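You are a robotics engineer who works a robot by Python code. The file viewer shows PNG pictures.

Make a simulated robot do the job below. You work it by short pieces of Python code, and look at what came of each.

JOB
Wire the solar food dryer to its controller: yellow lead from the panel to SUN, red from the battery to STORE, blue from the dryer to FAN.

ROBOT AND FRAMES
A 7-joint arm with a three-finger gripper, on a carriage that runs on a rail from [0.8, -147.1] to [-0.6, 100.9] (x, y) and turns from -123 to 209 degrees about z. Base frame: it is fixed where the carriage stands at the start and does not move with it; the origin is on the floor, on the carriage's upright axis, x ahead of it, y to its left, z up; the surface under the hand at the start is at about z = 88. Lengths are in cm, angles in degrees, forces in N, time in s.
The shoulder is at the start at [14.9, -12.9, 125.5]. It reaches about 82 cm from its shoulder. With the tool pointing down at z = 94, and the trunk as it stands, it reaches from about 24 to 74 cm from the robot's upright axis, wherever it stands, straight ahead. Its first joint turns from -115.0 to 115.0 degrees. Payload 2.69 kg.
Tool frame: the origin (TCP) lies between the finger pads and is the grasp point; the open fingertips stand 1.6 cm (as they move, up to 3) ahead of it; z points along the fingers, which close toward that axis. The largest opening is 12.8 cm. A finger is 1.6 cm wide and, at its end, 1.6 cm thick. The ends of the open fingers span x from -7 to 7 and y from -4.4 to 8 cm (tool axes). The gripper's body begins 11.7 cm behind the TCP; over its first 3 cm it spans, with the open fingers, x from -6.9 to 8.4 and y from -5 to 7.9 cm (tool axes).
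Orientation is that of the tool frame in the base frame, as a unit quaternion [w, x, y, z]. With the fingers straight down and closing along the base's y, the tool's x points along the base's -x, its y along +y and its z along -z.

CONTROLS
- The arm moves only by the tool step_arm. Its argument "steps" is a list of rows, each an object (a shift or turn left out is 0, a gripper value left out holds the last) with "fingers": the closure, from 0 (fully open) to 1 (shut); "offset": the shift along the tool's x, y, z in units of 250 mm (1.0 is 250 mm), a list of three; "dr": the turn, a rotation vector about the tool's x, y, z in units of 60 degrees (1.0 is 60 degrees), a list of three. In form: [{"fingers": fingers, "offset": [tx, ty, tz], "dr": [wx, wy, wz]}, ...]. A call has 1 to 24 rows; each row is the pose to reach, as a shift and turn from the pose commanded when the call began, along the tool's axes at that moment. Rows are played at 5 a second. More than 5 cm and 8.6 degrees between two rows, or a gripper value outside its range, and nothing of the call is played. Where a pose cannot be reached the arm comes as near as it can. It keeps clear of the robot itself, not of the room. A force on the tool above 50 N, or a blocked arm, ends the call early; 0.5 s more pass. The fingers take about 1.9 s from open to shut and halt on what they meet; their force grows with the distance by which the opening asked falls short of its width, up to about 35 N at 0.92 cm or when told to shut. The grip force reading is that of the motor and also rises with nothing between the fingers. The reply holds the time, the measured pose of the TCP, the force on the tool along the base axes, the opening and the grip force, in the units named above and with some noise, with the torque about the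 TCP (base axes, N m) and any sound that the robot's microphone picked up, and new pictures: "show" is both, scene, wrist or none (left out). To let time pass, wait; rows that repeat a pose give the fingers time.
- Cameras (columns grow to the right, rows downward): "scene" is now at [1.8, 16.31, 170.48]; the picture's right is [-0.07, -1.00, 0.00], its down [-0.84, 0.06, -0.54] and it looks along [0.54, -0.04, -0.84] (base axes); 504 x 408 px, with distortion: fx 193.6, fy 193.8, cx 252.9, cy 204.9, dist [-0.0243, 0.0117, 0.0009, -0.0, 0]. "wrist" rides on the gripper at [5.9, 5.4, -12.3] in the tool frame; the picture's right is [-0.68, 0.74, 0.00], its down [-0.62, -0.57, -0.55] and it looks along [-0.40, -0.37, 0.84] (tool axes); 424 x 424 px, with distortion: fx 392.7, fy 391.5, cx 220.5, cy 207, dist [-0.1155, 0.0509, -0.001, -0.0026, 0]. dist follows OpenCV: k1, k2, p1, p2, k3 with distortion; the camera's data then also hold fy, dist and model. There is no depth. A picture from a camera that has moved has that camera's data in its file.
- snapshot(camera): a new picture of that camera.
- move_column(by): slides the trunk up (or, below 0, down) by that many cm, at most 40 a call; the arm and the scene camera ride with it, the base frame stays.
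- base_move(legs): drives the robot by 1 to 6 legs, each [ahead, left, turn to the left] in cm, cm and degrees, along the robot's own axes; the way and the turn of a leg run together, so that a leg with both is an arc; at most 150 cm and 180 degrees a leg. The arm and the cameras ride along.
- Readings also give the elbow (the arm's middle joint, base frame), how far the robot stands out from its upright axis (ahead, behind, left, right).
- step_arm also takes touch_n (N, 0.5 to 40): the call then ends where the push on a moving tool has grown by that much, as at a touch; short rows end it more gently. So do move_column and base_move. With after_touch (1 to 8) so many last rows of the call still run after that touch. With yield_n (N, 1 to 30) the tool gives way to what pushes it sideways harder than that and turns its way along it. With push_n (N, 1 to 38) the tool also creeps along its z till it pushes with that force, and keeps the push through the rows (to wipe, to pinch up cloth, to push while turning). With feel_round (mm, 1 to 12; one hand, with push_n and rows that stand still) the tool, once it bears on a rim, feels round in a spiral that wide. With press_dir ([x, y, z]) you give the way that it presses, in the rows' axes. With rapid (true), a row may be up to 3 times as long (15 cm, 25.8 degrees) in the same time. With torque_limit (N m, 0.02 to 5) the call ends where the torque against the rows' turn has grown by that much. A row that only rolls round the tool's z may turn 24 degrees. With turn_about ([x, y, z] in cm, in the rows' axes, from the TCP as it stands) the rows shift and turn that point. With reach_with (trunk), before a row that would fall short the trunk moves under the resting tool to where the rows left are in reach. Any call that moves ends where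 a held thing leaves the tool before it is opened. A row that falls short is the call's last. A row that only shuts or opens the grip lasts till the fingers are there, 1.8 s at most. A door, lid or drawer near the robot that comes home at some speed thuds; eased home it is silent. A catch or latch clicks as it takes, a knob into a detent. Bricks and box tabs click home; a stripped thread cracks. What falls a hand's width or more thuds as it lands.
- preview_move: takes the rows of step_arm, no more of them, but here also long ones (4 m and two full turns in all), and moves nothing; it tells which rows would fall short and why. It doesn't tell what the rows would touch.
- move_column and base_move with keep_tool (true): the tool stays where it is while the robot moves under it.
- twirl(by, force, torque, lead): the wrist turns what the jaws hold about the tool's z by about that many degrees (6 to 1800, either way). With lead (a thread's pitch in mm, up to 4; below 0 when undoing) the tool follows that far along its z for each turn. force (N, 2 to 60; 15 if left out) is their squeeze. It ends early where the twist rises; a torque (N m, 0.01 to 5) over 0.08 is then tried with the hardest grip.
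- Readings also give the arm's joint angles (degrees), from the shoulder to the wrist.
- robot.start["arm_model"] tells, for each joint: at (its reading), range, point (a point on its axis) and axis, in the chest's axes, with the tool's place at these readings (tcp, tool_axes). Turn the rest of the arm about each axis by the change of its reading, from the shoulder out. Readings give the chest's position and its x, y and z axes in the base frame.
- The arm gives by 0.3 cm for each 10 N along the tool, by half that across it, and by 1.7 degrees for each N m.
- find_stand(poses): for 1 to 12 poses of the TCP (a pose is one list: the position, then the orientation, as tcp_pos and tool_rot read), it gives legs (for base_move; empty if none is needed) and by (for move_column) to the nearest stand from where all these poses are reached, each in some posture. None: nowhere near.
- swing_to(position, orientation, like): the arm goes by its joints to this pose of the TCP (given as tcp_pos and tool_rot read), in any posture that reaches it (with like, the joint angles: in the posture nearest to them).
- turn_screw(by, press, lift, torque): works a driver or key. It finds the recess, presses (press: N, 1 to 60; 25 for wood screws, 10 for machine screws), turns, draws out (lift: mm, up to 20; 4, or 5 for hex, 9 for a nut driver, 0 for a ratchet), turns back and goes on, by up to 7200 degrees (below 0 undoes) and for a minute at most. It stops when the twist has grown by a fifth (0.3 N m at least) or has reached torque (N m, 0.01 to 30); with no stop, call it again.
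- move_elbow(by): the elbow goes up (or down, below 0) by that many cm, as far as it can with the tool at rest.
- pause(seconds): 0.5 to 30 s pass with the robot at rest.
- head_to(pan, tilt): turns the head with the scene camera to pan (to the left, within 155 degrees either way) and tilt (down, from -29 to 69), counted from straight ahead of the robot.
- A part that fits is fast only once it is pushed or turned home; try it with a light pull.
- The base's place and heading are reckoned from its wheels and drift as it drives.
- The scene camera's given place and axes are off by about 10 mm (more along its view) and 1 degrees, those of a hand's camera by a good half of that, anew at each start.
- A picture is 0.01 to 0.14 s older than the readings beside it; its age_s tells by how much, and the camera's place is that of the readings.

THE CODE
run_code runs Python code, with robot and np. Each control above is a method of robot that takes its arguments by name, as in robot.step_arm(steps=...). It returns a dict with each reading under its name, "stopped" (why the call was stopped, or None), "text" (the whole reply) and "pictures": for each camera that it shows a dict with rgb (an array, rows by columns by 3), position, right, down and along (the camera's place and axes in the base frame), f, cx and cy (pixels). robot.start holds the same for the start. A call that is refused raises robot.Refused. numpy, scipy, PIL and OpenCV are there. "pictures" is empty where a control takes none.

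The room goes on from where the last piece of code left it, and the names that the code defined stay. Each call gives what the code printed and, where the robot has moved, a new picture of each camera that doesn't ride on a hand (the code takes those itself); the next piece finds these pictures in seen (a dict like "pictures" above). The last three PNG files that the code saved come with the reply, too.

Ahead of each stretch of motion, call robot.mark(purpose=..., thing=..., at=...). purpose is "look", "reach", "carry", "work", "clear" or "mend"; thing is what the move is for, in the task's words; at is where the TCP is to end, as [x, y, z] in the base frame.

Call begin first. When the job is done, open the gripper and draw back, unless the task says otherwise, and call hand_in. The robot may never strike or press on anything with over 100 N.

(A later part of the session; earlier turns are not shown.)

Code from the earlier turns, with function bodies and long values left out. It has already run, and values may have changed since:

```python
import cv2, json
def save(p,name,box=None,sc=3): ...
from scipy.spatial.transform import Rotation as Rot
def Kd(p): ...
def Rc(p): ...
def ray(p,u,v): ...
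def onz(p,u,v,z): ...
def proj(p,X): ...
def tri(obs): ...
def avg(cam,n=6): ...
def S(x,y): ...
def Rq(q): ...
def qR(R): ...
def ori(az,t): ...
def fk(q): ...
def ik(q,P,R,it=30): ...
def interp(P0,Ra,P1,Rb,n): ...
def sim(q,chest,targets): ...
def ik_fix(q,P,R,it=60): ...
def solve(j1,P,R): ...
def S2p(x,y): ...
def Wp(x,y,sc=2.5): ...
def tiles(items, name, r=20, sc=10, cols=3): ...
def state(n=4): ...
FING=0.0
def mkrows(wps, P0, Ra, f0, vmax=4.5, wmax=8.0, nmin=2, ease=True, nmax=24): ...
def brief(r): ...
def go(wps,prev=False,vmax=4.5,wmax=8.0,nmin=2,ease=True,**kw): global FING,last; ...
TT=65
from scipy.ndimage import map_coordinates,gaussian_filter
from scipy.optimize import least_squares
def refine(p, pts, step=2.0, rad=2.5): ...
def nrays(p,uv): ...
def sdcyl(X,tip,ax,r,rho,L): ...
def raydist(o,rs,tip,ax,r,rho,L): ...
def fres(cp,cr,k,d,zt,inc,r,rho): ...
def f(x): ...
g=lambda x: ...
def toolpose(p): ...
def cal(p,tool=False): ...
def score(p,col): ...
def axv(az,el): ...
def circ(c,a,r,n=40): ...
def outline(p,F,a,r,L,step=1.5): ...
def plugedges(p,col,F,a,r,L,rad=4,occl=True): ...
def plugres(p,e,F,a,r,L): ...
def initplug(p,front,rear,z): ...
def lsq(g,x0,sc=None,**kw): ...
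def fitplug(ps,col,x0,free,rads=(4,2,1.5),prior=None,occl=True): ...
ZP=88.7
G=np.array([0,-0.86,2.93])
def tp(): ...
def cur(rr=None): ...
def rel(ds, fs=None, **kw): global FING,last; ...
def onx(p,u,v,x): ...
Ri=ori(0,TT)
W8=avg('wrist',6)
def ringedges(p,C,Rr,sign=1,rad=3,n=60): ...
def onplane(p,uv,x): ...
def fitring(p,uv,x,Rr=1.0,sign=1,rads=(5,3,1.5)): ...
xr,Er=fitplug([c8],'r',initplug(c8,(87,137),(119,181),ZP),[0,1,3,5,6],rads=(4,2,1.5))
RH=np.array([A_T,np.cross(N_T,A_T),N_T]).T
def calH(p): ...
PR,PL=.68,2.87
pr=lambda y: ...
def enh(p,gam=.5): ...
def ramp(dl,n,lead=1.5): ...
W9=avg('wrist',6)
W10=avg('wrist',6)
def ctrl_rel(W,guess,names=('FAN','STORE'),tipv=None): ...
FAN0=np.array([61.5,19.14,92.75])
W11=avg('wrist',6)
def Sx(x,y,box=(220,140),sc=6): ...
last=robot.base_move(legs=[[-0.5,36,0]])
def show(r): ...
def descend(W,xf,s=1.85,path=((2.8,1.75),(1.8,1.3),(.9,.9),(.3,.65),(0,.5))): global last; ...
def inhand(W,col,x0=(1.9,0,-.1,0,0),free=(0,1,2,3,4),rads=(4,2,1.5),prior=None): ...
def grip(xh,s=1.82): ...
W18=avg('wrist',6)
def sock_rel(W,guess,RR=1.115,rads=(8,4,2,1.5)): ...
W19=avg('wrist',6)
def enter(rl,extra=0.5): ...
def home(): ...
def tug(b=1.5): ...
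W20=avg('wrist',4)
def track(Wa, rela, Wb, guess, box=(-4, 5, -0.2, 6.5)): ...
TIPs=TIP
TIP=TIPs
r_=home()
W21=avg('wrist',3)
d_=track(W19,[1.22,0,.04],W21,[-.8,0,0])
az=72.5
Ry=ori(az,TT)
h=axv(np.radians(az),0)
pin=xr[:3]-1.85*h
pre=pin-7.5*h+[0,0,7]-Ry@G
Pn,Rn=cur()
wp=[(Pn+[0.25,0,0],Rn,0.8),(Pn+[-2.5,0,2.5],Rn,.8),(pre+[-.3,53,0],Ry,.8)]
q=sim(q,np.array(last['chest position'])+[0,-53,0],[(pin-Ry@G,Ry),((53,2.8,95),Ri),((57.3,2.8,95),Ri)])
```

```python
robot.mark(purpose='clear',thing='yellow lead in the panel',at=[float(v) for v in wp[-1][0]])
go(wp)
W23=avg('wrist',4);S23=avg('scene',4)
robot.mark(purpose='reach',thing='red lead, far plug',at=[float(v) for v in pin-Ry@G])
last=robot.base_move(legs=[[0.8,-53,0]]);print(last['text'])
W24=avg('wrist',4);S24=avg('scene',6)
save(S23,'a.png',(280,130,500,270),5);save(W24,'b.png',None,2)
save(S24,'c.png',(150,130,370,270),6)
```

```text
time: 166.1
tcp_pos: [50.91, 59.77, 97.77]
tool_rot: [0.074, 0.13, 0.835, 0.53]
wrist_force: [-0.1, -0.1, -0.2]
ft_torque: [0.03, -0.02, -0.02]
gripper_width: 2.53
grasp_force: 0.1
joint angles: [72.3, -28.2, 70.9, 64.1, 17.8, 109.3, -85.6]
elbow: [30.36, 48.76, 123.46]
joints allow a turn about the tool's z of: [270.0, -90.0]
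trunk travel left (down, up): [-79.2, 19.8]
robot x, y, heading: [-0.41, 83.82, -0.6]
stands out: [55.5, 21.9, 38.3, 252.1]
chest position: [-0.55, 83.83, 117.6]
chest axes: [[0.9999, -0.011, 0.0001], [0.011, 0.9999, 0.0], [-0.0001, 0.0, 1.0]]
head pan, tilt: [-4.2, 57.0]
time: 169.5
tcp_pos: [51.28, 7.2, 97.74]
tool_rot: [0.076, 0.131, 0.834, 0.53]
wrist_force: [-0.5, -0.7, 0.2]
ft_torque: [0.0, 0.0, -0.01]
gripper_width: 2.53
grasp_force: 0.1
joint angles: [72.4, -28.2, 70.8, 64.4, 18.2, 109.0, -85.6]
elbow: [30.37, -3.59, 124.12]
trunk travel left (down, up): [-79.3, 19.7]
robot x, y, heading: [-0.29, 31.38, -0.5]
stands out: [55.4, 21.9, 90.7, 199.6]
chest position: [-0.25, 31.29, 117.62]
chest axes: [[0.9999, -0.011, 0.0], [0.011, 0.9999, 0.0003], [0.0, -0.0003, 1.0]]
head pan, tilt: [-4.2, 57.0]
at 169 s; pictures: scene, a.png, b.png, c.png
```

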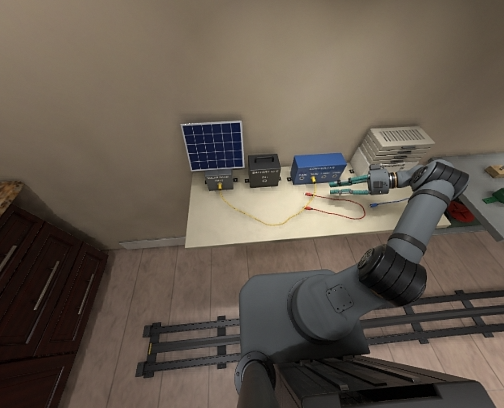

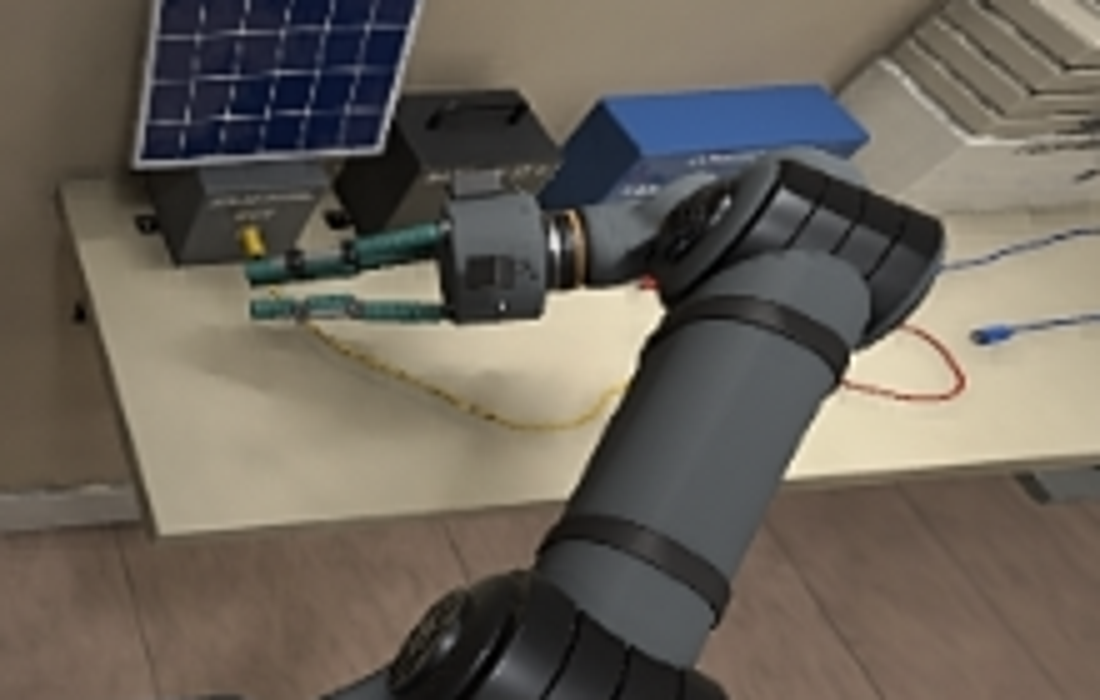

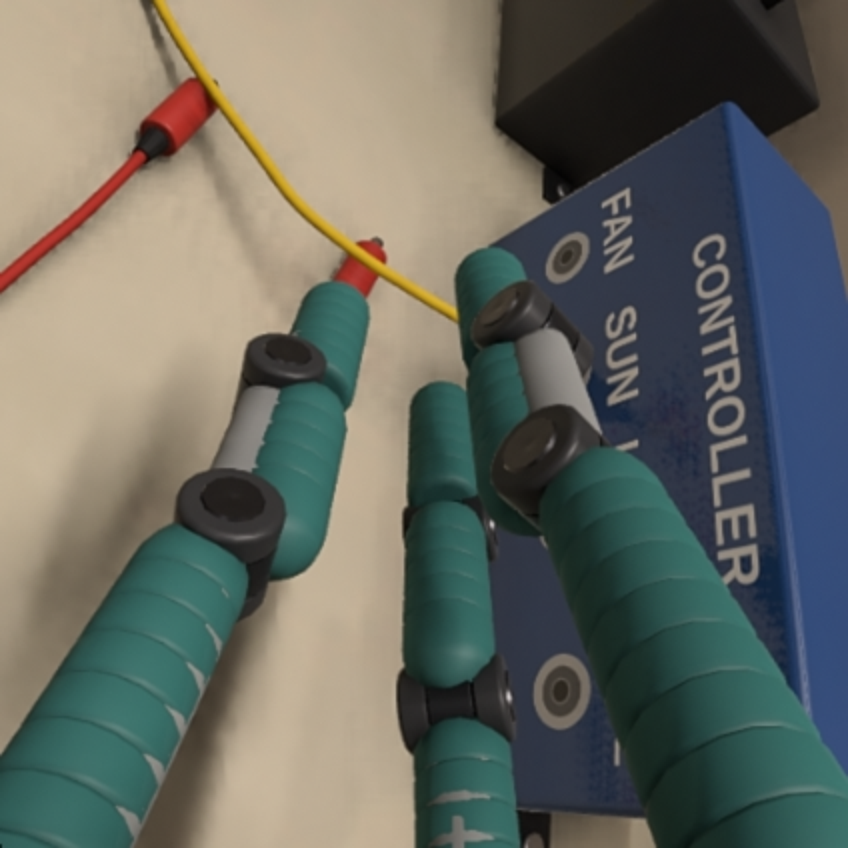

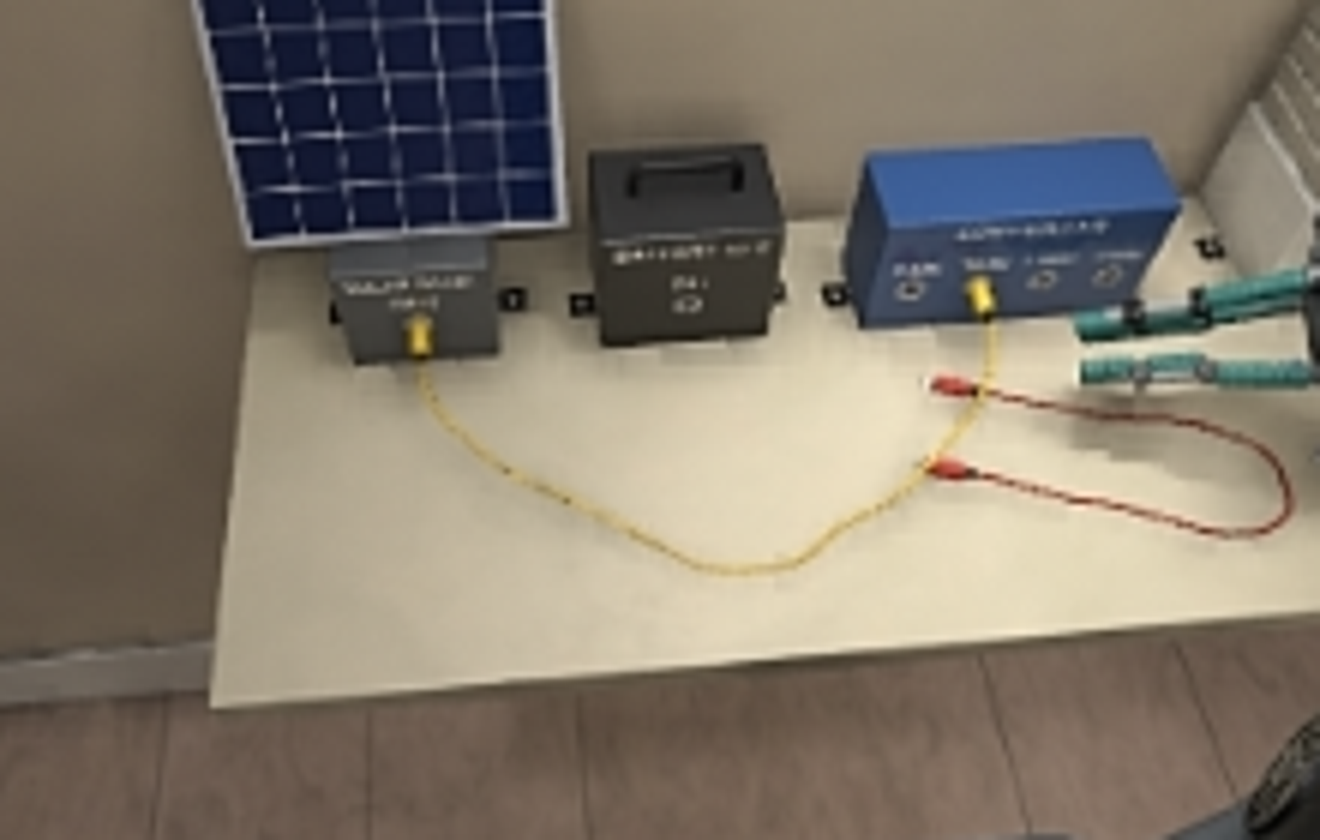

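```python
c24=cal(W24)
xn,En=fitplug([c24],'r',initplug(c24,Wp(203,92,2),Wp(156,140,2),ZP),[0,1,3],rads=(5,3,1.5))
print(fitring(c24,Wp(567,258,2),61.5,1.11,rads=(3,1.5))[:2],fitring(c24,Wp(561,691,2),61.5,1.11,rads=(3,1.5))[:2])
xq,Eq=fitplug([c24],'r',[*xr[:5],PR,2.8],[0,1],rads=(5,3,1.5))
B=(150,130)
# shift of the scene camera that fits known points
pts=[(np.array([61.5,19.14,92.72]),(909,290)),(np.array([61.5,2.9,92.72]),(1107,273)),(xr[:3]-1.4*h,(951,385)),(xn[:3]-1.4*axv(xn[3],0),(948,469)),(np.array([61.5,37.2,92.72]),(688,303))]
def shf(S_,v):
    q=dict(S_);q['position']=S_['position']+v[:3];return q
s=least_squares(lambda v:np.concatenate([proj(shf(S24,v),X)[0]-Sx(*u,B) for X,u in pts]+[v/3]),[0,0,0]);print(s.x,s.fun);SOFF=s.x
s24=shf(S24,s.x)
cur_s=np.array([Sx(*u,B) for u in [(990,320),(994,345),(990,380),(978,405),(962,430),(940,455),(915,478),(880,510),(840,528),(800,562),(740,572)]])
cs=np.concatenate([np.linspace(a,b,20) for a,b in zip(cur_s[:-1],cur_s[1:])])
for u in [(455,315),(420,293),(380,268),(340,240),(295,201),(260,152),(215,92),(180,40),(157,0)]:
    rr=ray(c24,*Wp(*u,2));ts=np.arange(10,30,.05);X=c24['position']+ts[:,None]*rr
    dd=np.linalg.norm(proj(s24,X)[:,None]-cs[None],axis=2).min(1);i=dd.argmin();print(u,X[i],round(dd[i],2))
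```

```text
fit [47.5  20.36 88.7 ] az,el [72.94  0.  ] r,L [0.68 2.87] n [66] mad 0.14
(array([61.5 , 19.44, 92.9 ]), np.float64(1.1263385951078488)) (array([61.5 ,  3.08, 93.01]), np.float64(1.1100081693549795))
fit [55.18 18.09 88.7 ] az,el [72.5  0. ] r,L [0.68 2.8 ] n [34] mad 0.16
[ 0.63 -0.21  2.47] [ 0.43 -0.31  0.42  0.46  0.16  0.08 -0.69 -0.22 -0.27 -0.09  0.21 -0.07  0.82]
(455, 315) [56.21 13.97 92.79] 0.08
(420, 293) [54.87 14.21 92.58] 0.05
(380, 268) [53.52 14.63 92.18] 0.11
(340, 240) [52.19 15.18 91.75] 0.06
(295, 201) [50.72 16.21 91.11] 0.01
(260, 152) [49.28 17.43 90.91] 0.03
(215, 92) [47.57 19.39 90.19] 0.07
(180, 40) [46.14 21.42 89.4 ] 0.0
(157, 0) [45.   22.32 89.51] 0.72
at 169 s; pictures: none, as the robot has not moved
```

```python
pin=xq[:3]-1.85*h
go([(pin-5*h+[0,0,2.0]-Ry@G,Ry,.7)],vmax=2.0)
W25=avg('wrist',6);c25=cal(W25)
xf,Ef=fitplug([c25],'r',[*xq[:5],PR,2.8],[0,1,3],rads=(8,4,1.5))
xf2,Ef=fitplug([c25],'r',xf,[0,1,3,5,6],rads=(1.5,))
P,R=toolpose(W25);print(P+R@G)
save(W25,'a.png',None,2.5)
```

```text
time: 170.8
tcp_pos: [52.62, 9.42, 92.8]
tool_rot: [0.084, 0.128, 0.833, 0.531]
wrist_force: [-0.4, 0.0, -0.5]
ft_torque: [0.01, 0.02, -0.03]
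gripper_width: 3.85
grasp_force: 0.1
joint angles: [70.3, -28.3, 77.0, 64.8, 24.0, 101.9, -87.5]
elbow: [32.12, -3.0, 120.59]
joints allow a turn about the tool's z of: [260.0, -90.0]
trunk travel left (down, up): [-79.3, 19.7]
robot x, y, heading: [-0.29, 31.35, -0.5]
stands out: [56.9, 21.8, 90.7, 199.6]
chest position: [-0.24, 31.29, 117.62]
chest axes: [[0.9999, -0.011, -0.0001], [0.011, 0.9999, 0.0], [0.0001, 0.0, 1.0]]
head pan, tilt: [-4.2, 57.0]
fit [55.02 17.5  88.7 ] az,el [72.67  0.  ] r,L [0.68 2.8 ] n [67] mad 0.22
fit [55.04 17.53 88.7 ] az,el [72.27  0.  ] r,L [0.67 2.9 ] n [66] mad 0.20
[53.3  11.68 90.62]
at 171 s; pictures: scene, a.png
```

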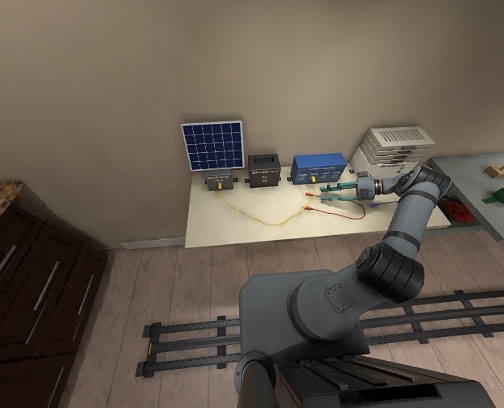

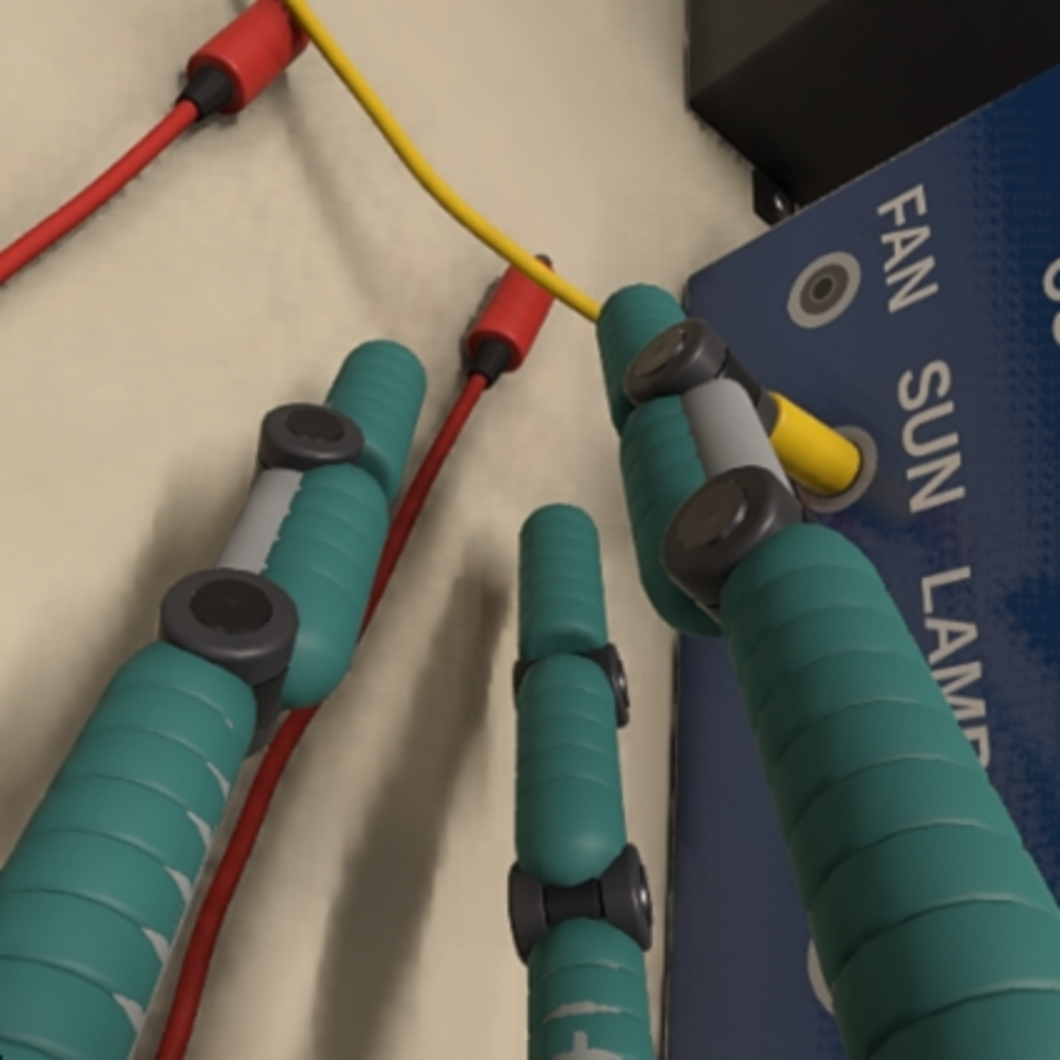

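```python
def ringsz(W,uv,x=61.5):
    c=cal(W);C,Rr,e,m=fitring(c,uv,x,1.11,rads=(4,2,1.5));C2,R2,e2,m2=fitring(c,proj(c,C)[0],x,.755,-1,(2,1.5))
    o=c['position'];return C,o+(C-o)*(1.115+.754)/(Rr+R2)
print(ringsz(W25,Wp(823,289)),ringsz(W24,Wp(567,258,2)),ringsz(W24,Wp(561,691,2)))
cw=np.array([Wp(*u) for u in [(598,313),(545,277),(480,227),(432,184),(380,112),(330,46),(295,3)]])
cs=np.concatenate([np.linspace(a,b,60) for a,b in zip(cw[:-1],cw[1:])])
for u in [(440,305),(420,293),(380,268),(340,240),(295,201),(260,152),(225,105)]:
    rr=ray(c24,*Wp(*u,2));ts=np.arange(10,30,.02);X=c24['position']+ts[:,None]*rr
    dd=np.linalg.norm(proj(c25,X)[:,None]-cs[None],axis=2).min(1);i=dd.argmin();print(u,X[i],round(dd[i],2))
print(toolpose(W24)[0],toolpose(W25)[0])
tiles([(c25,proj(c25,xf[:3]-1.4*h)[0],Ef[0])],'b.png',r=35,sc=8)
```

```text
(array([61.5 , 19.45, 92.85]), array([61.53, 19.48, 92.83])) (array([61.5 , 19.44, 92.9 ]), array([61.43, 19.37, 92.96])) (array([61.5 ,  3.08, 93.01]), array([61.61,  3.1 , 92.92]))
(440, 305) [58.04 16.81 89.64] 24.2
(420, 293) [57.27 17.11 89.32] 11.24
(380, 268) [53.67 14.83 91.95] 0.08
(340, 240) [52.3  15.35 91.55] 0.05
(295, 201) [50.86 16.51 90.79] 0.02
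(260, 152) [49.47 17.94 90.39] 0.19
(225, 105) [48.09 19.45 89.87] 0.02
[51.34  7.05 97.85] [52.6   9.49 92.63]
at 171 s; pictures: b.png
```

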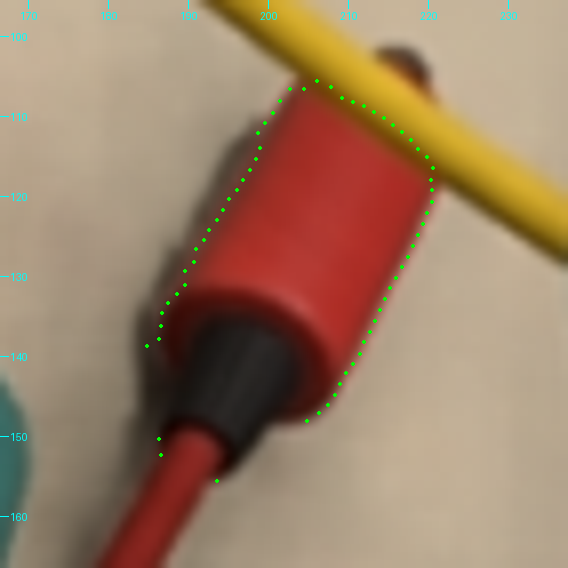

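```python
for z in (88.7,88.8):
    print(onz(c25,197,139.5,z)+2.8*h,onz(c25,216.3,105,z)-.7*h,onz(c25,190.7,152,z)+3.7*h)
ms=[]
for F in ([55.15,18.1,88.8],):
    o,_=outline(c25,np.array(F),h,.67,2.8);ms+=list(o)
    ms+=list(proj(c25,circ(np.array(F)-2.8*h,h,.67,24)))+list(proj(c25,circ(np.array(F)+.75*h,h,.25,12)))
tiles([(c25,(203,127),ms)],'b.png',r=35,sc=10)
```

```text
[55.15 18.08 88.7 ] [55.18 18.02 88.7 ] [55.12 17.91 88.7 ]
[55.08 17.99 88.8 ] [55.1  17.91 88.8 ] [55.05 17.83 88.8 ]
at 171 s; pictures: b.png
```

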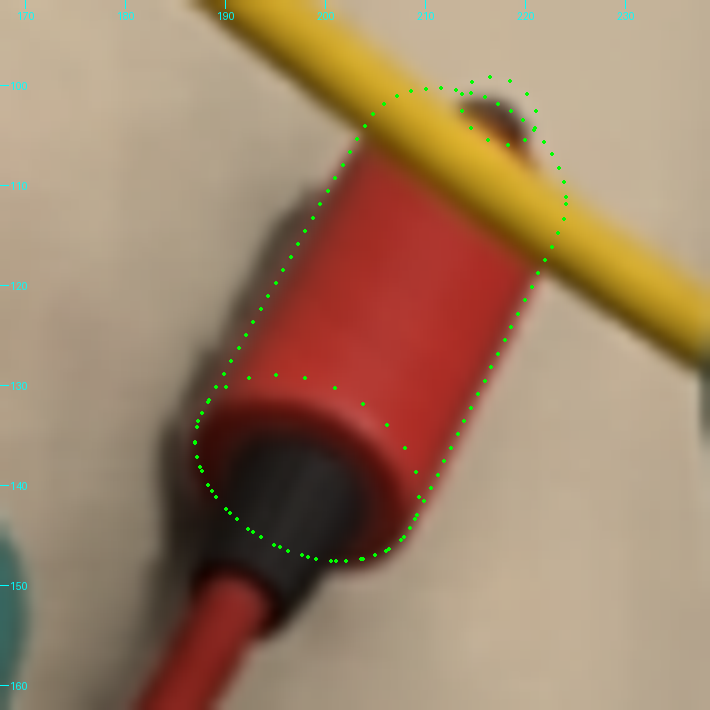

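```python
def descend(W,xf,s=1.85,path=((2.8,1.75),(1.8,1.3),(.9,.9),(.3,.65),(0,.5)),fs=None):
    global last,FING
    P,R=toolpose(W);h=axv(xf[3],0);Rg=ori(np.degrees(xf[3]),TT);pin=np.array(xf[:3])-s*h
    rv=Rot.from_matrix(R.T@Rg).as_rotvec();rows=[]
    pts=list(path)+[(0,.5-.1*(i+1)) for i in range(9)]
    for i,(b,u) in enumerate(pts):
        k=min(1,(i+1)/3);Rk=R@Rot.from_rotvec(rv*k).as_matrix()
        T=pin-b*h+[0,0,u]-Rk@G
        rows.append(dict(fingers=(fs[i] if fs and i<len(fs) else .8),offset=[float(v) for v in R.T@(T-P)/25],dr=[float(v) for v in np.degrees(rv*k)/60]))
    last=robot.step_arm(steps=rows,touch_n=2.5);FING=.8;show(last)
descend(W25,[55.1,17.92,88.78,np.radians(72.5)],path=((3.6,1.7),(2.5,1.45),(1.6,1.15),(.8,.85),(.3,.65),(0,.5)),fs=[.7,.7,.7,.7,.8,.8])
W26=avg('wrist',4);P,R=toolpose(W26);print(P+R@G)
PL=2.82
xh,Eh=inhand(W26,'r',(1.85,0,-.2,0,0),(0,1,3),(6,3,1.5),lambda y:np.zeros(0))
save(W26,'a.png',None,2.5)
tiles([(W26,(200,170),Eh[0])],'b.png',r=45,sc=7)
```

```text
time: 174.6
tcp_pos: [53.69, 13.87, 90.93]
tool_rot: [0.08, 0.13, 0.833, 0.531]
wrist_force: [0.6, -0.1, 0.5]
ft_torque: [0.04, -0.01, -0.02]
gripper_width: 2.54
grasp_force: 0.2
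joint angles: [68.8, -31.8, 76.7, 71.7, 31.8, 94.1, -88.0]
stopped in row 13: the force on the tool changed by as much as was asked; the commanded pose now lies on the row's line, as far along as the tool got
[54.31 16.07 88.82]
fit [ 2.2  -0.13 -0.2 ] az,el [0.17 0.  ] r,L [0.68 2.82] n [68] mad 0.15
at 175 s; pictures: scene, a.png, b.png
```

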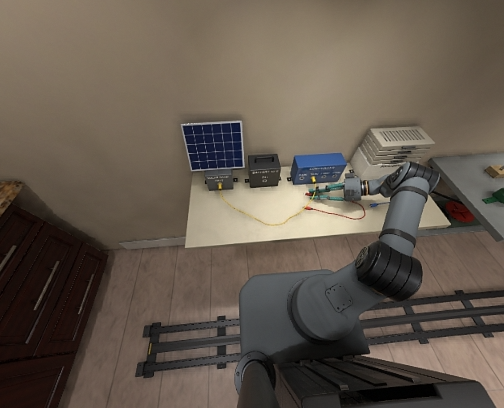

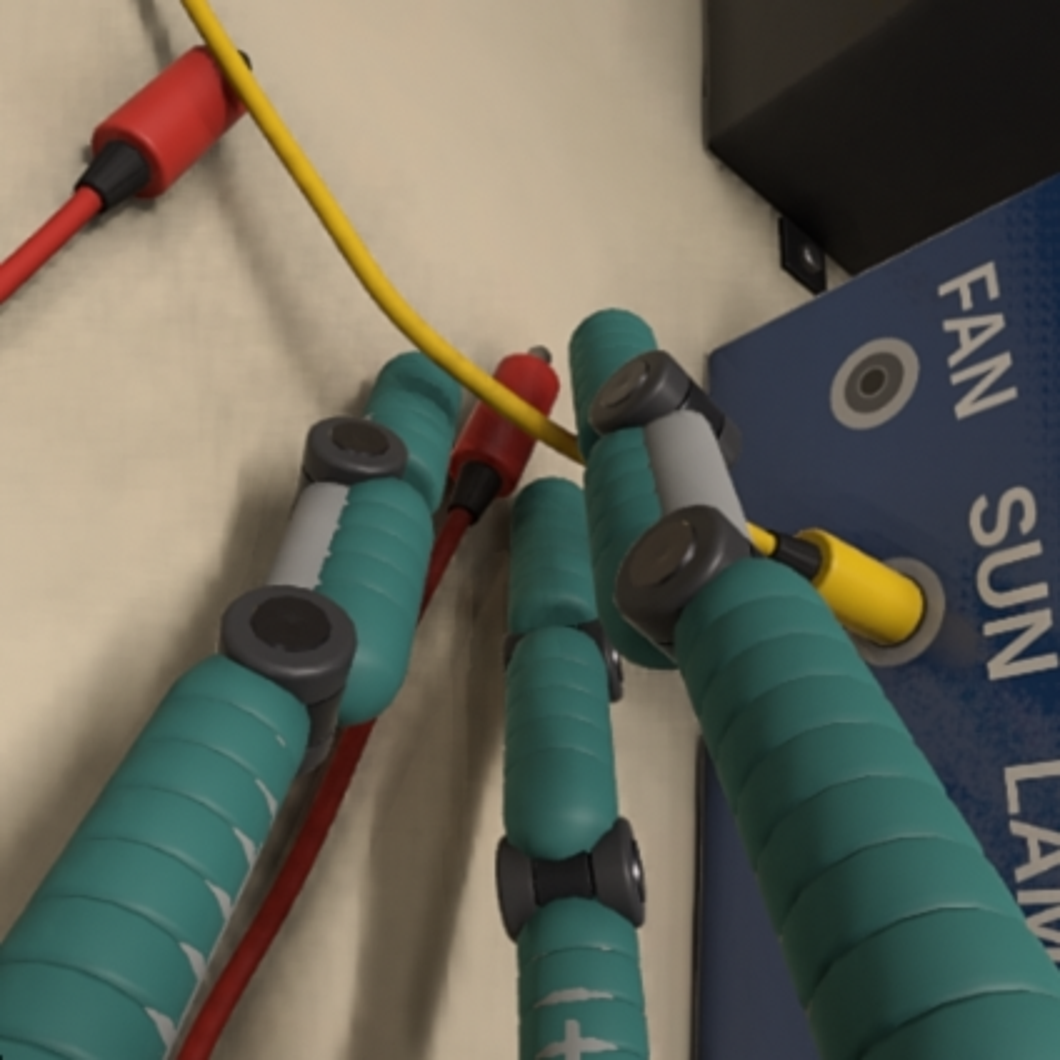

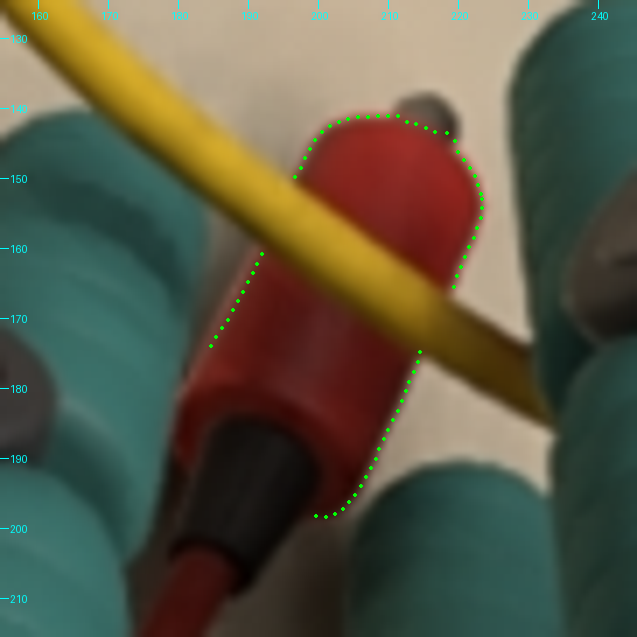

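```python
grip(xh,1.85)
W27=avg('wrist',4)
xh,Eh=inhand(W27,'r')
save(W27,'a.png',(120,100,340,300),4.5)
TIP=G+RH@np.array([xh[0]+.9,0,-0.05])
sk=np.array([61.5,3.1,92.75])
Pn,Rn=cur()
wp=[(Pn-1.0*h+[0,0,.7],Rn,1),(Pn-6*h+[0,0,1.5],Rn,1),(sk+[-3.2,0,0.1]-Ri@TIP,Ri,1)]
go(wp,prev=True,vmax=2.0)
print(Pn-6*h+[0,0,1.5],wp[-1][0])
```

```text
time: 176.5
tcp_pos: [53.93, 14.34, 90.74]
tool_rot: [0.079, 0.125, 0.834, 0.532]
wrist_force: [0.6, -0.2, 0.3]
mean force: [0.1, -0.26, 0.27]
ft_torque: [-0.01, -0.03, 0.05]
gripper_width: 1.68
grasp_force: 28.9
joint angles: [68.4, -31.9, 76.9, 71.5, 32.1, 93.9, -88.0]
fit [ 1.83 -0.   -0.08] az,el [-0.54 -1.26] r,L [0.68 2.82] n [50] mad 0.09
18 every row is in reach
[52.17  8.49 92.23] [53.27  3.1  94.92]
at 177 s; pictures: scene, a.png
```

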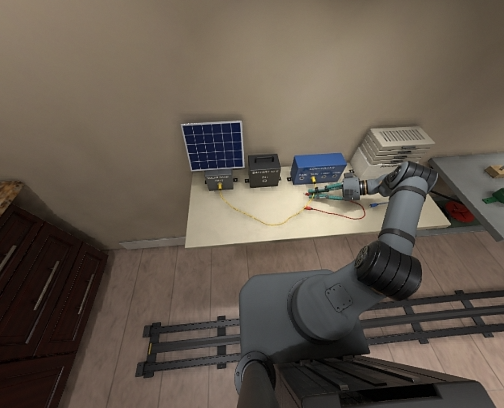

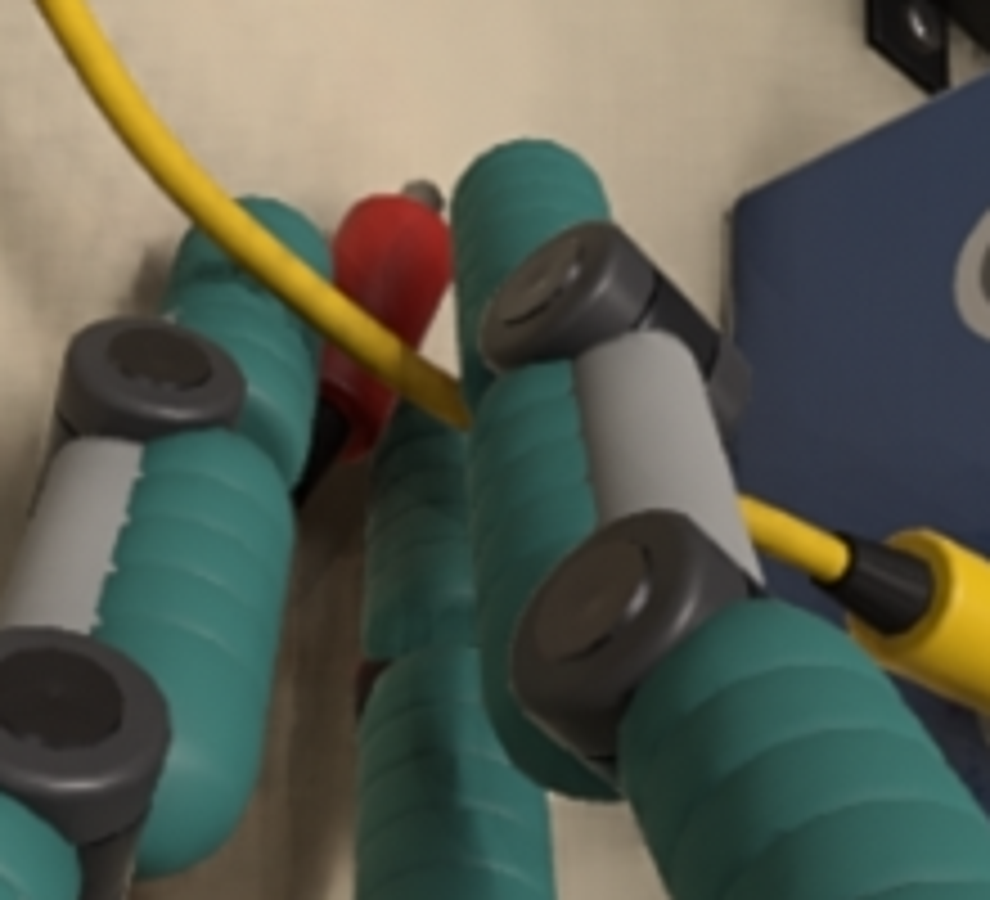

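```python
wp=[(Pn-0.7*h+[0,0,.7],Rn,1),(Pn-3*h+[0,0,1.7],Rn,1),(Pn-6*h+[0,0,2.0],Rn,1),(sk+[-3.2,0,0.1]-Ri@TIP,Ri,1)]
robot.mark(purpose='carry',thing='red lead to STORE',at=[float(v) for v in sk-Ri@TIP])
go(wp,vmax=1.4,wmax=7)
W28=avg('wrist',6);S28=avg('scene',4)
xh,Eh=inhand(W28,'r')
a,b,e=sock_rel(W28,sk)
save(W28,'a.png',None,2)
save(S28,'c.png',(170,130,420,270),5)
```

```text
time: 178.7
tcp_pos: [52.1, 8.22, 92.69]
tool_rot: [0.082, 0.13, 0.834, 0.53]
wrist_force: [0.1, 0.2, 0.5]
ft_torque: [0.03, -0.01, 0.0]
gripper_width: 1.68
grasp_force: 34.7
joint angles: [69.3, -25.5, 77.4, 62.8, 21.4, 104.2, -87.7]
elbow: [31.85, -3.45, 120.28]
joints allow a turn about the tool's z of: [270.0, -90.0]
trunk travel left (down, up): [-79.3, 19.7]
robot x, y, heading: [-0.29, 31.36, -0.5]
stands out: [56.0, 21.8, 90.7, 199.6]
chest position: [-0.22, 31.33, 117.62]
chest axes: [[0.9999, -0.011, -0.0003], [0.011, 0.9999, -0.0003], [0.0003, 0.0003, 1.0]]
head pan, tilt: [-4.2, 57.0]
stopped in row 9: the held thing left the tool; the commanded pose is now the measured one
fit [ 1.84  0.   -0.06] az,el [-0.11  0.49] r,L [0.68 2.82] n [46] mad 0.10
Traceback (most recent call last):
  File "code36", line 7, in sock_rel
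    C,Rr,e,m=fitring(c,proj(c,guess)[0],guess[0],1.11,rads=rads)
             ~~~~~~~^^^^^^^^^^^^^^^^^^^^^^^^^^^^^^^^^^^^^^^^^^^^
  File "code23", line 20, in fitring
    e=ringedges(p,C,Rr,sign,rad);X=onplane(p,e,x)
                                   ~~~~~~~^^^^^^^
  File "code23", line 16, in onplane
    rs=nrays(p,uv)@Rc(p).T;o=np.array(p['position']);return o+rs*((x-o[0])/rs[:,0])[:,None]
       ~~~~~^^^^^^
  File "code12", line 26, in nrays
    n=cv2.undistortPointsIter(np.array(uv,float).reshape(-1,1,2),K,d,None,None,(cv2.TERM_CRITERIA_COUNT|cv2.TERM_CRITERIA_EPS,50,1e-9))[:,0]
      ~~~~~~~~~~~~~~~~~~~~~~~^^^^^^^^^^^^^^^^^^^^^^^^^^^^^^^^^^^^^^^^^^^^^^^^^^^^^^^^^^^^^^^^^^^^^^^^^^^^^^^^^^^^^^^^^^^^^^^^^^^^^^^^^^
cv2.error: OpenCV(4.12.0) /io/opencv/modules/calib3d/src/undistort.dispatch.cpp:347: error: (-215:Assertion failed) CV_IS_MAT(_src) && CV_IS_MAT(_dst) && (_src->rows == 1 || _src->cols == 1) && (_dst->rows == 1 || _dst->cols == 1) && _src->cols + _src->rows - 1 == _dst->rows + _dst->cols - 1 && (CV_MAT_TYPE(_src->type) == CV_32FC2 || CV_MAT_TYPE(_src->type) == CV_64FC2) && (CV_MAT_TYPE(_dst->type) == CV_32FC2 || CV_MAT_TYPE(_dst->type) == CV_64FC2) in function 'cvUndistortPointsInternal'
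at 184 s; pictures: scene
```

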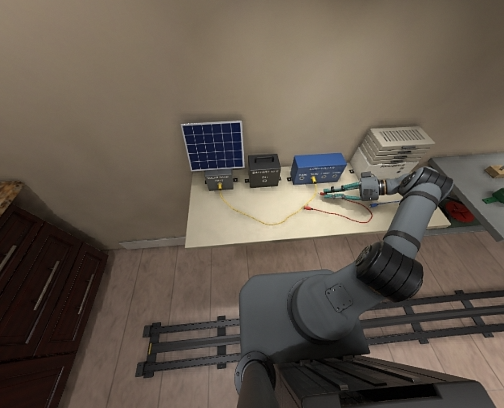

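```python
save(W28,'a.png',None,2.5)
save(S28,'c.png',(170,130,420,270),5)
```

```text
at 184 s; pictures: a.png, c.png
```

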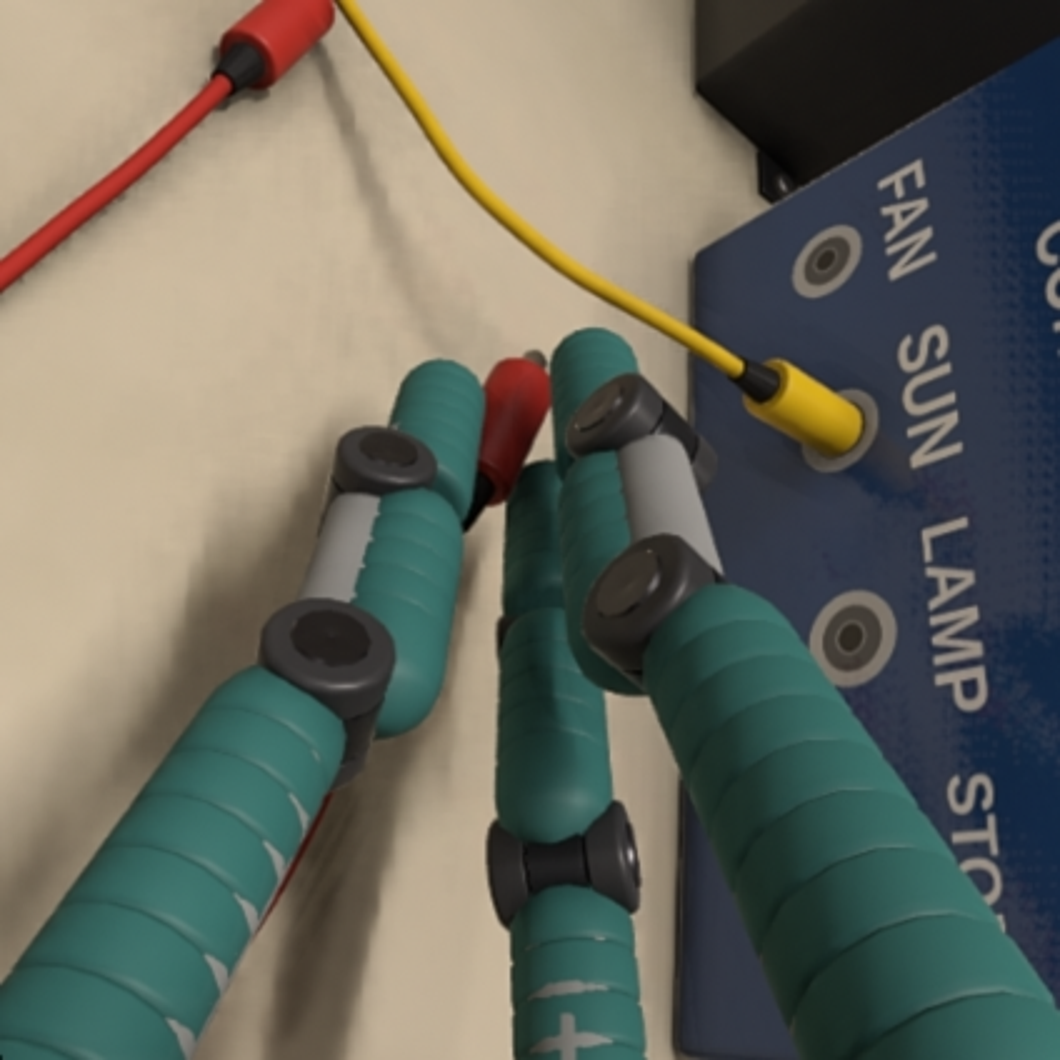

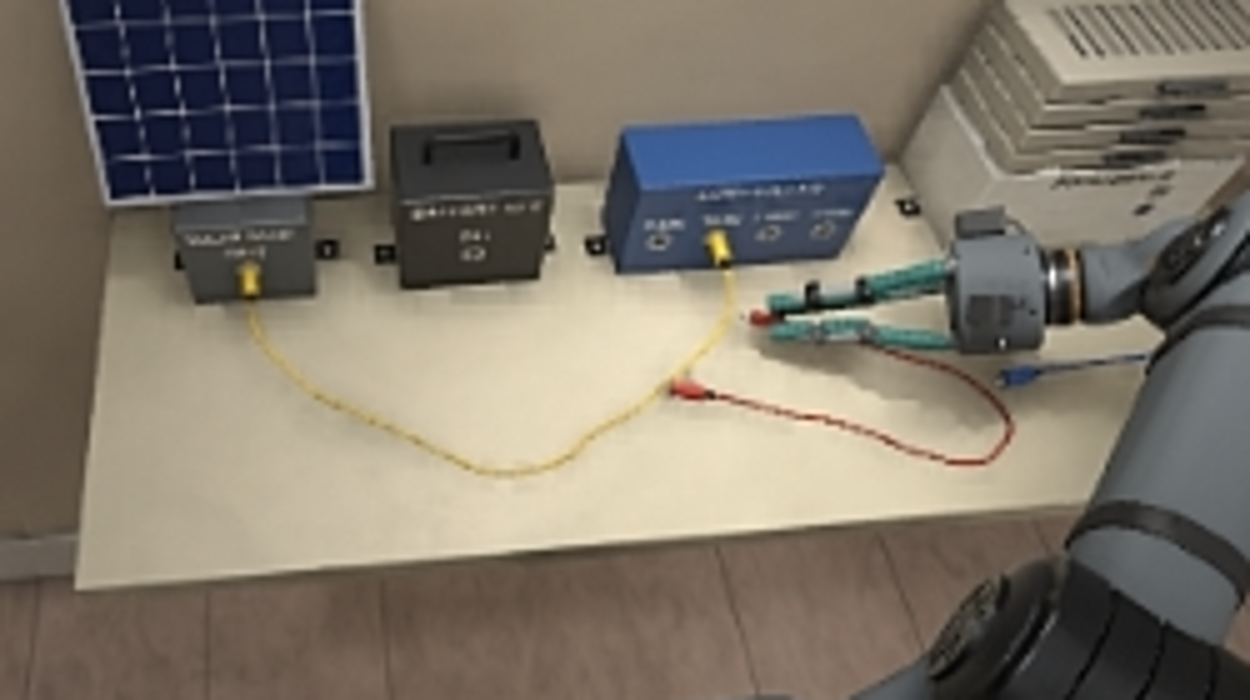

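```python
go([(sk+[-3.2,0,0.1]-Ri@TIP,Ri,1)],wmax=7)
W29=avg('wrist',6);S29=avg('scene',4)
xh,Eh=inhand(W29,'r')
save(W29,'a.png',None,2)
save(S29,'c.png',(170,130,420,270),5)
a,b,e=sock_rel(W29,sk)
a2,b2,e=sock_rel(W29,sk+[0,5.41,0])
```

```text
time: 189.6
tcp_pos: [53.23, 3.18, 94.88]
tool_rot: [0.38, 0.598, 0.596, 0.379]
wrist_force: [-0.3, -0.2, -1.1]
ft_torque: [0.03, 0.03, -0.02]
gripper_width: 1.68
grasp_force: 35.0
joint angles: [78.6, -45.5, 57.0, 139.3, 120.9, 94.3, -127.3]
elbow: [30.58, 1.25, 130.17]
joints allow a turn about the tool's z of: [310.0, -60.0]
trunk travel left (down, up): [-79.3, 19.7]
robot x, y, heading: [-0.29, 31.36, -0.5]
stands out: [57.3, 21.9, 90.7, 199.6]
chest position: [-0.16, 31.34, 117.39]
chest axes: [[0.9999, -0.011, -0.0005], [0.011, 0.9999, -0.0002], [0.0005, 0.0002, 1.0]]
head pan, tilt: [-4.2, 57.0]
fit [ 1.9  -0.   -0.05] az,el [0.67 2.25] r,L [0.68 2.82] n [41] mad 0.09
ring [61.5   3.08 92.9 ] 1.103 0.743 60 60 0.006 rel by plane [3.28 0.05 0.06] rel by size [ 3.5  -0.03 -0.1 ]
ring [61.5   8.47 92.88] 1.103 0.752 60 60 0.006 rel by plane [3.28 5.43 0.05] rel by size [ 3.41  5.43 -0.05]
at 195 s; pictures: scene, a.png, c.png
```

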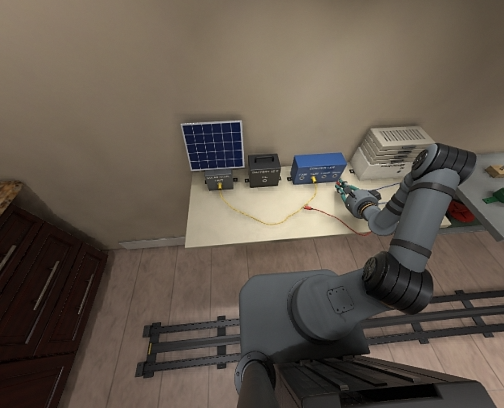

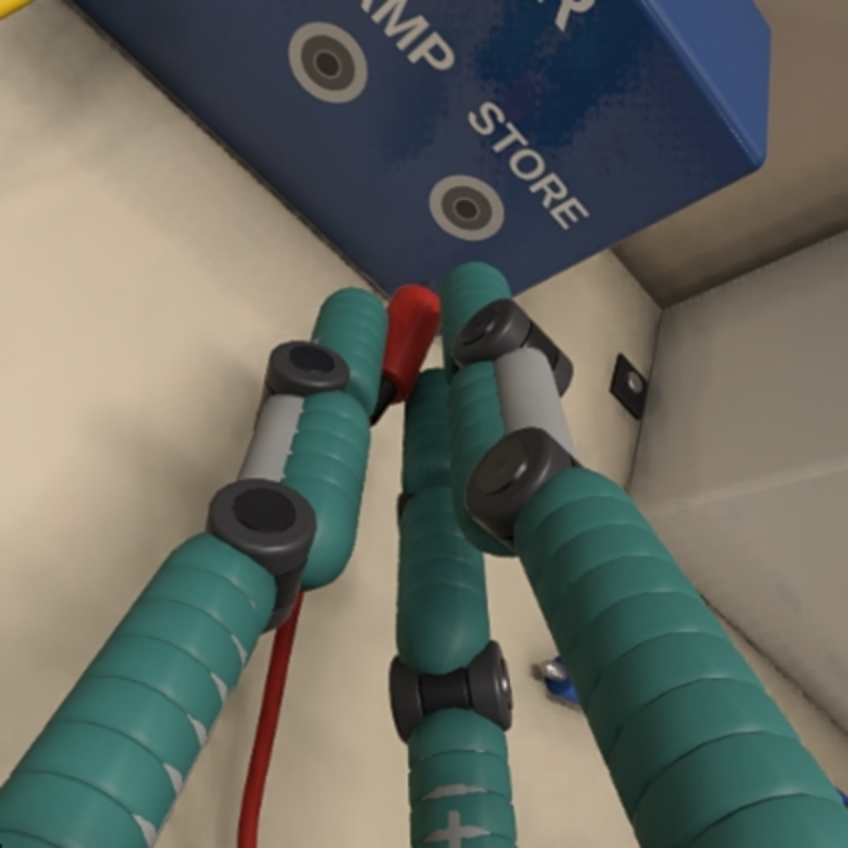

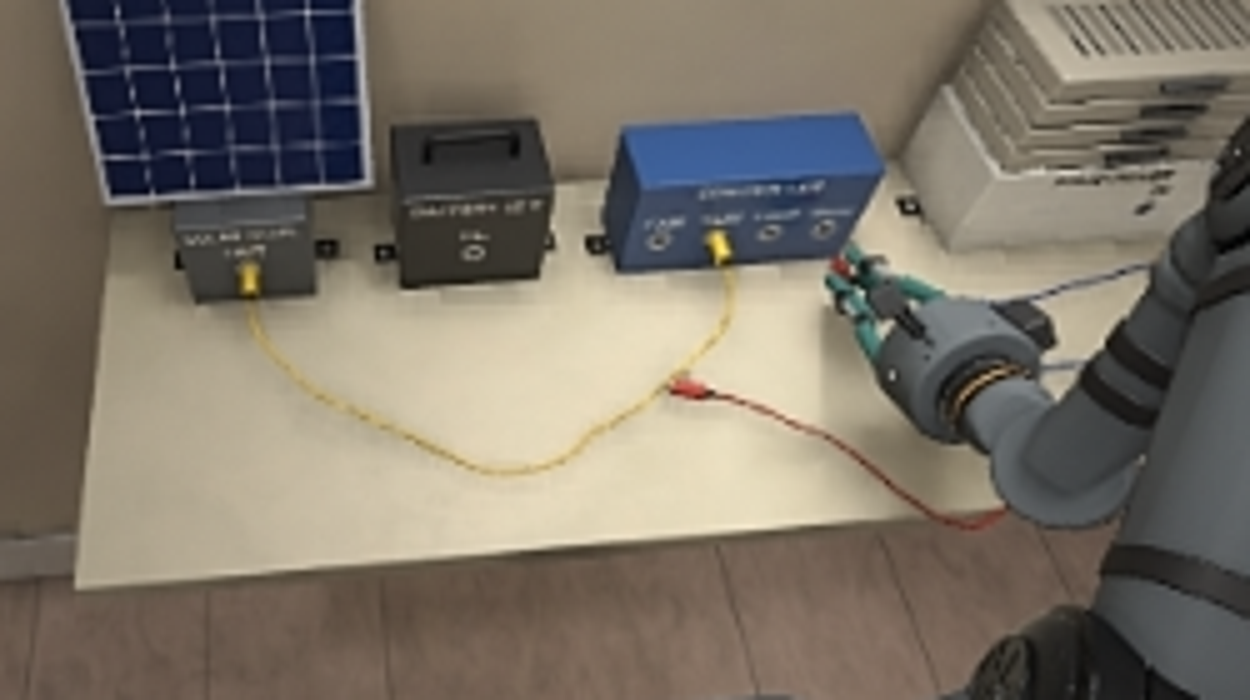

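```python
TIP=G+RH@np.array([2.77,0,-0.04])
ref8=ctrl_rel(W8,FAN0);print(ref8['STORE'])
d29=track(W8,ref8['STORE'],W29,[3.4,0,0],box=(-2.5,8,-1.5,5))
robot.mark(purpose='work',thing='red lead into STORE',at=[57.5,3.2,94.9])
m=(d29+np.array([3.42,0.01,-0.03]))/2
rel(ramp(m-[1.2,0,0],3))
W30=avg('wrist',6)
d30=track(W29,m,W30,[1.2,0,0],box=(-2.5,8,-1.5,5))
a,b,e=sock_rel(W30,sk+[.1,0,.05],rads=(5,2,1.5))
```

```text
[  4.21 -10.28  -0.  ]
socket-tip [ 3.32  0.02 -0.01] res 0.32 24951
time: 197.0
tcp_pos: [55.36, 3.17, 94.88]
tool_rot: [0.379, 0.596, 0.597, 0.381]
wrist_force: [-0.4, 0.5, 0.2]
ft_torque: [0.03, -0.02, 0.0]
gripper_width: 1.68
grasp_force: 35.3
joint angles: [75.4, -43.4, 56.8, 136.5, 122.8, 91.1, -124.2]
socket-tip [1.28 0.   0.03] res 0.21 27664
ring [61.6   2.97 92.83] 1.124 0.753 45 48 0.006 rel by plane [ 1.43 -0.08 -0.11] rel by size [ 1.36 -0.05 -0.06]
at 200 s; pictures: scene
```

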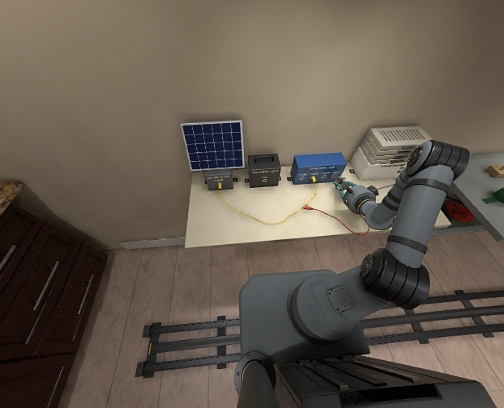

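```python
def plug_in(Wref,rl,box=(-4,5,-0.2,6.5),name='a.png'):
    r_=enter(rl,.42)
    W=avg('wrist',3);d=track(Wref,rl,W,[-.2,0,0],box)
    if d[0]<-.14 and np.hypot(d[1],d[2])<.13:
        r_=home()
        W=avg('wrist',3);d=track(Wref,rl,W,[-.8,0,0],box)
        if 'snap' in r_['text'] and d[0]<-.72:
            tug(1.45);W=avg('wrist',3);track(Wref,rl,W,d,box)
    save(W,name,(120,80,300,260),5);return W
W31=plug_in(W30,[1.3,-.01,0.0],box=(-2.5,8,-1.5,5))
S31=avg('scene',6);save(S31,'c.png',(170,130,420,270),5)
```

```text
time: 205.0
tcp_pos: [56.79, 3.18, 95.01]
tool_rot: [0.378, 0.598, 0.596, 0.379]
wrist_force: [-4.6, 0.1, 0.0]
mean force: [-5.52, -0.47, 0.4]
ft_torque: [-0.06, 0.09, -0.02]
gripper_width: 1.68
grasp_force: 35.1
joint angles: [72.7, -41.8, 56.3, 134.5, 124.7, 88.3, -121.6]
socket-tip [-0.31  0.   -0.05] res 0.25 26702
time: 210.7
tcp_pos: [57.4, 3.14, 95.1]
tool_rot: [0.376, 0.6, 0.597, 0.377]
wrist_force: [-21.9, 0.2, 3.0]
mean force: [-15.18, -0.37, 2.45]
ft_torque: [-0.03, 0.33, 0.04]
gripper_width: 1.68
grasp_force: 35.1
joint angles: [71.0, -40.4, 55.9, 133.4, 125.9, 85.6, -119.6]
heard: snap
socket-tip [-0.94  0.01  0.01] res 0.27 24722
time: 216.3
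tcp_pos: [57.55, 3.02, 94.97]
tool_rot: [0.382, 0.597, 0.594, 0.381]
wrist_force: [1.9, -1.6, 3.7]
mean force: [2.2, -1.17, 2.0]
ft_torque: [-0.03, -0.13, -0.03]
gripper_width: 1.68
grasp_force: 34.7
joint angles: [72.1, -41.5, 56.9, 133.7, 124.8, 88.7, -121.7]
socket-tip [-0.93  0.01 -0.02] res 0.27 24868
at 223 s; pictures: scene, a.png, c.png
```

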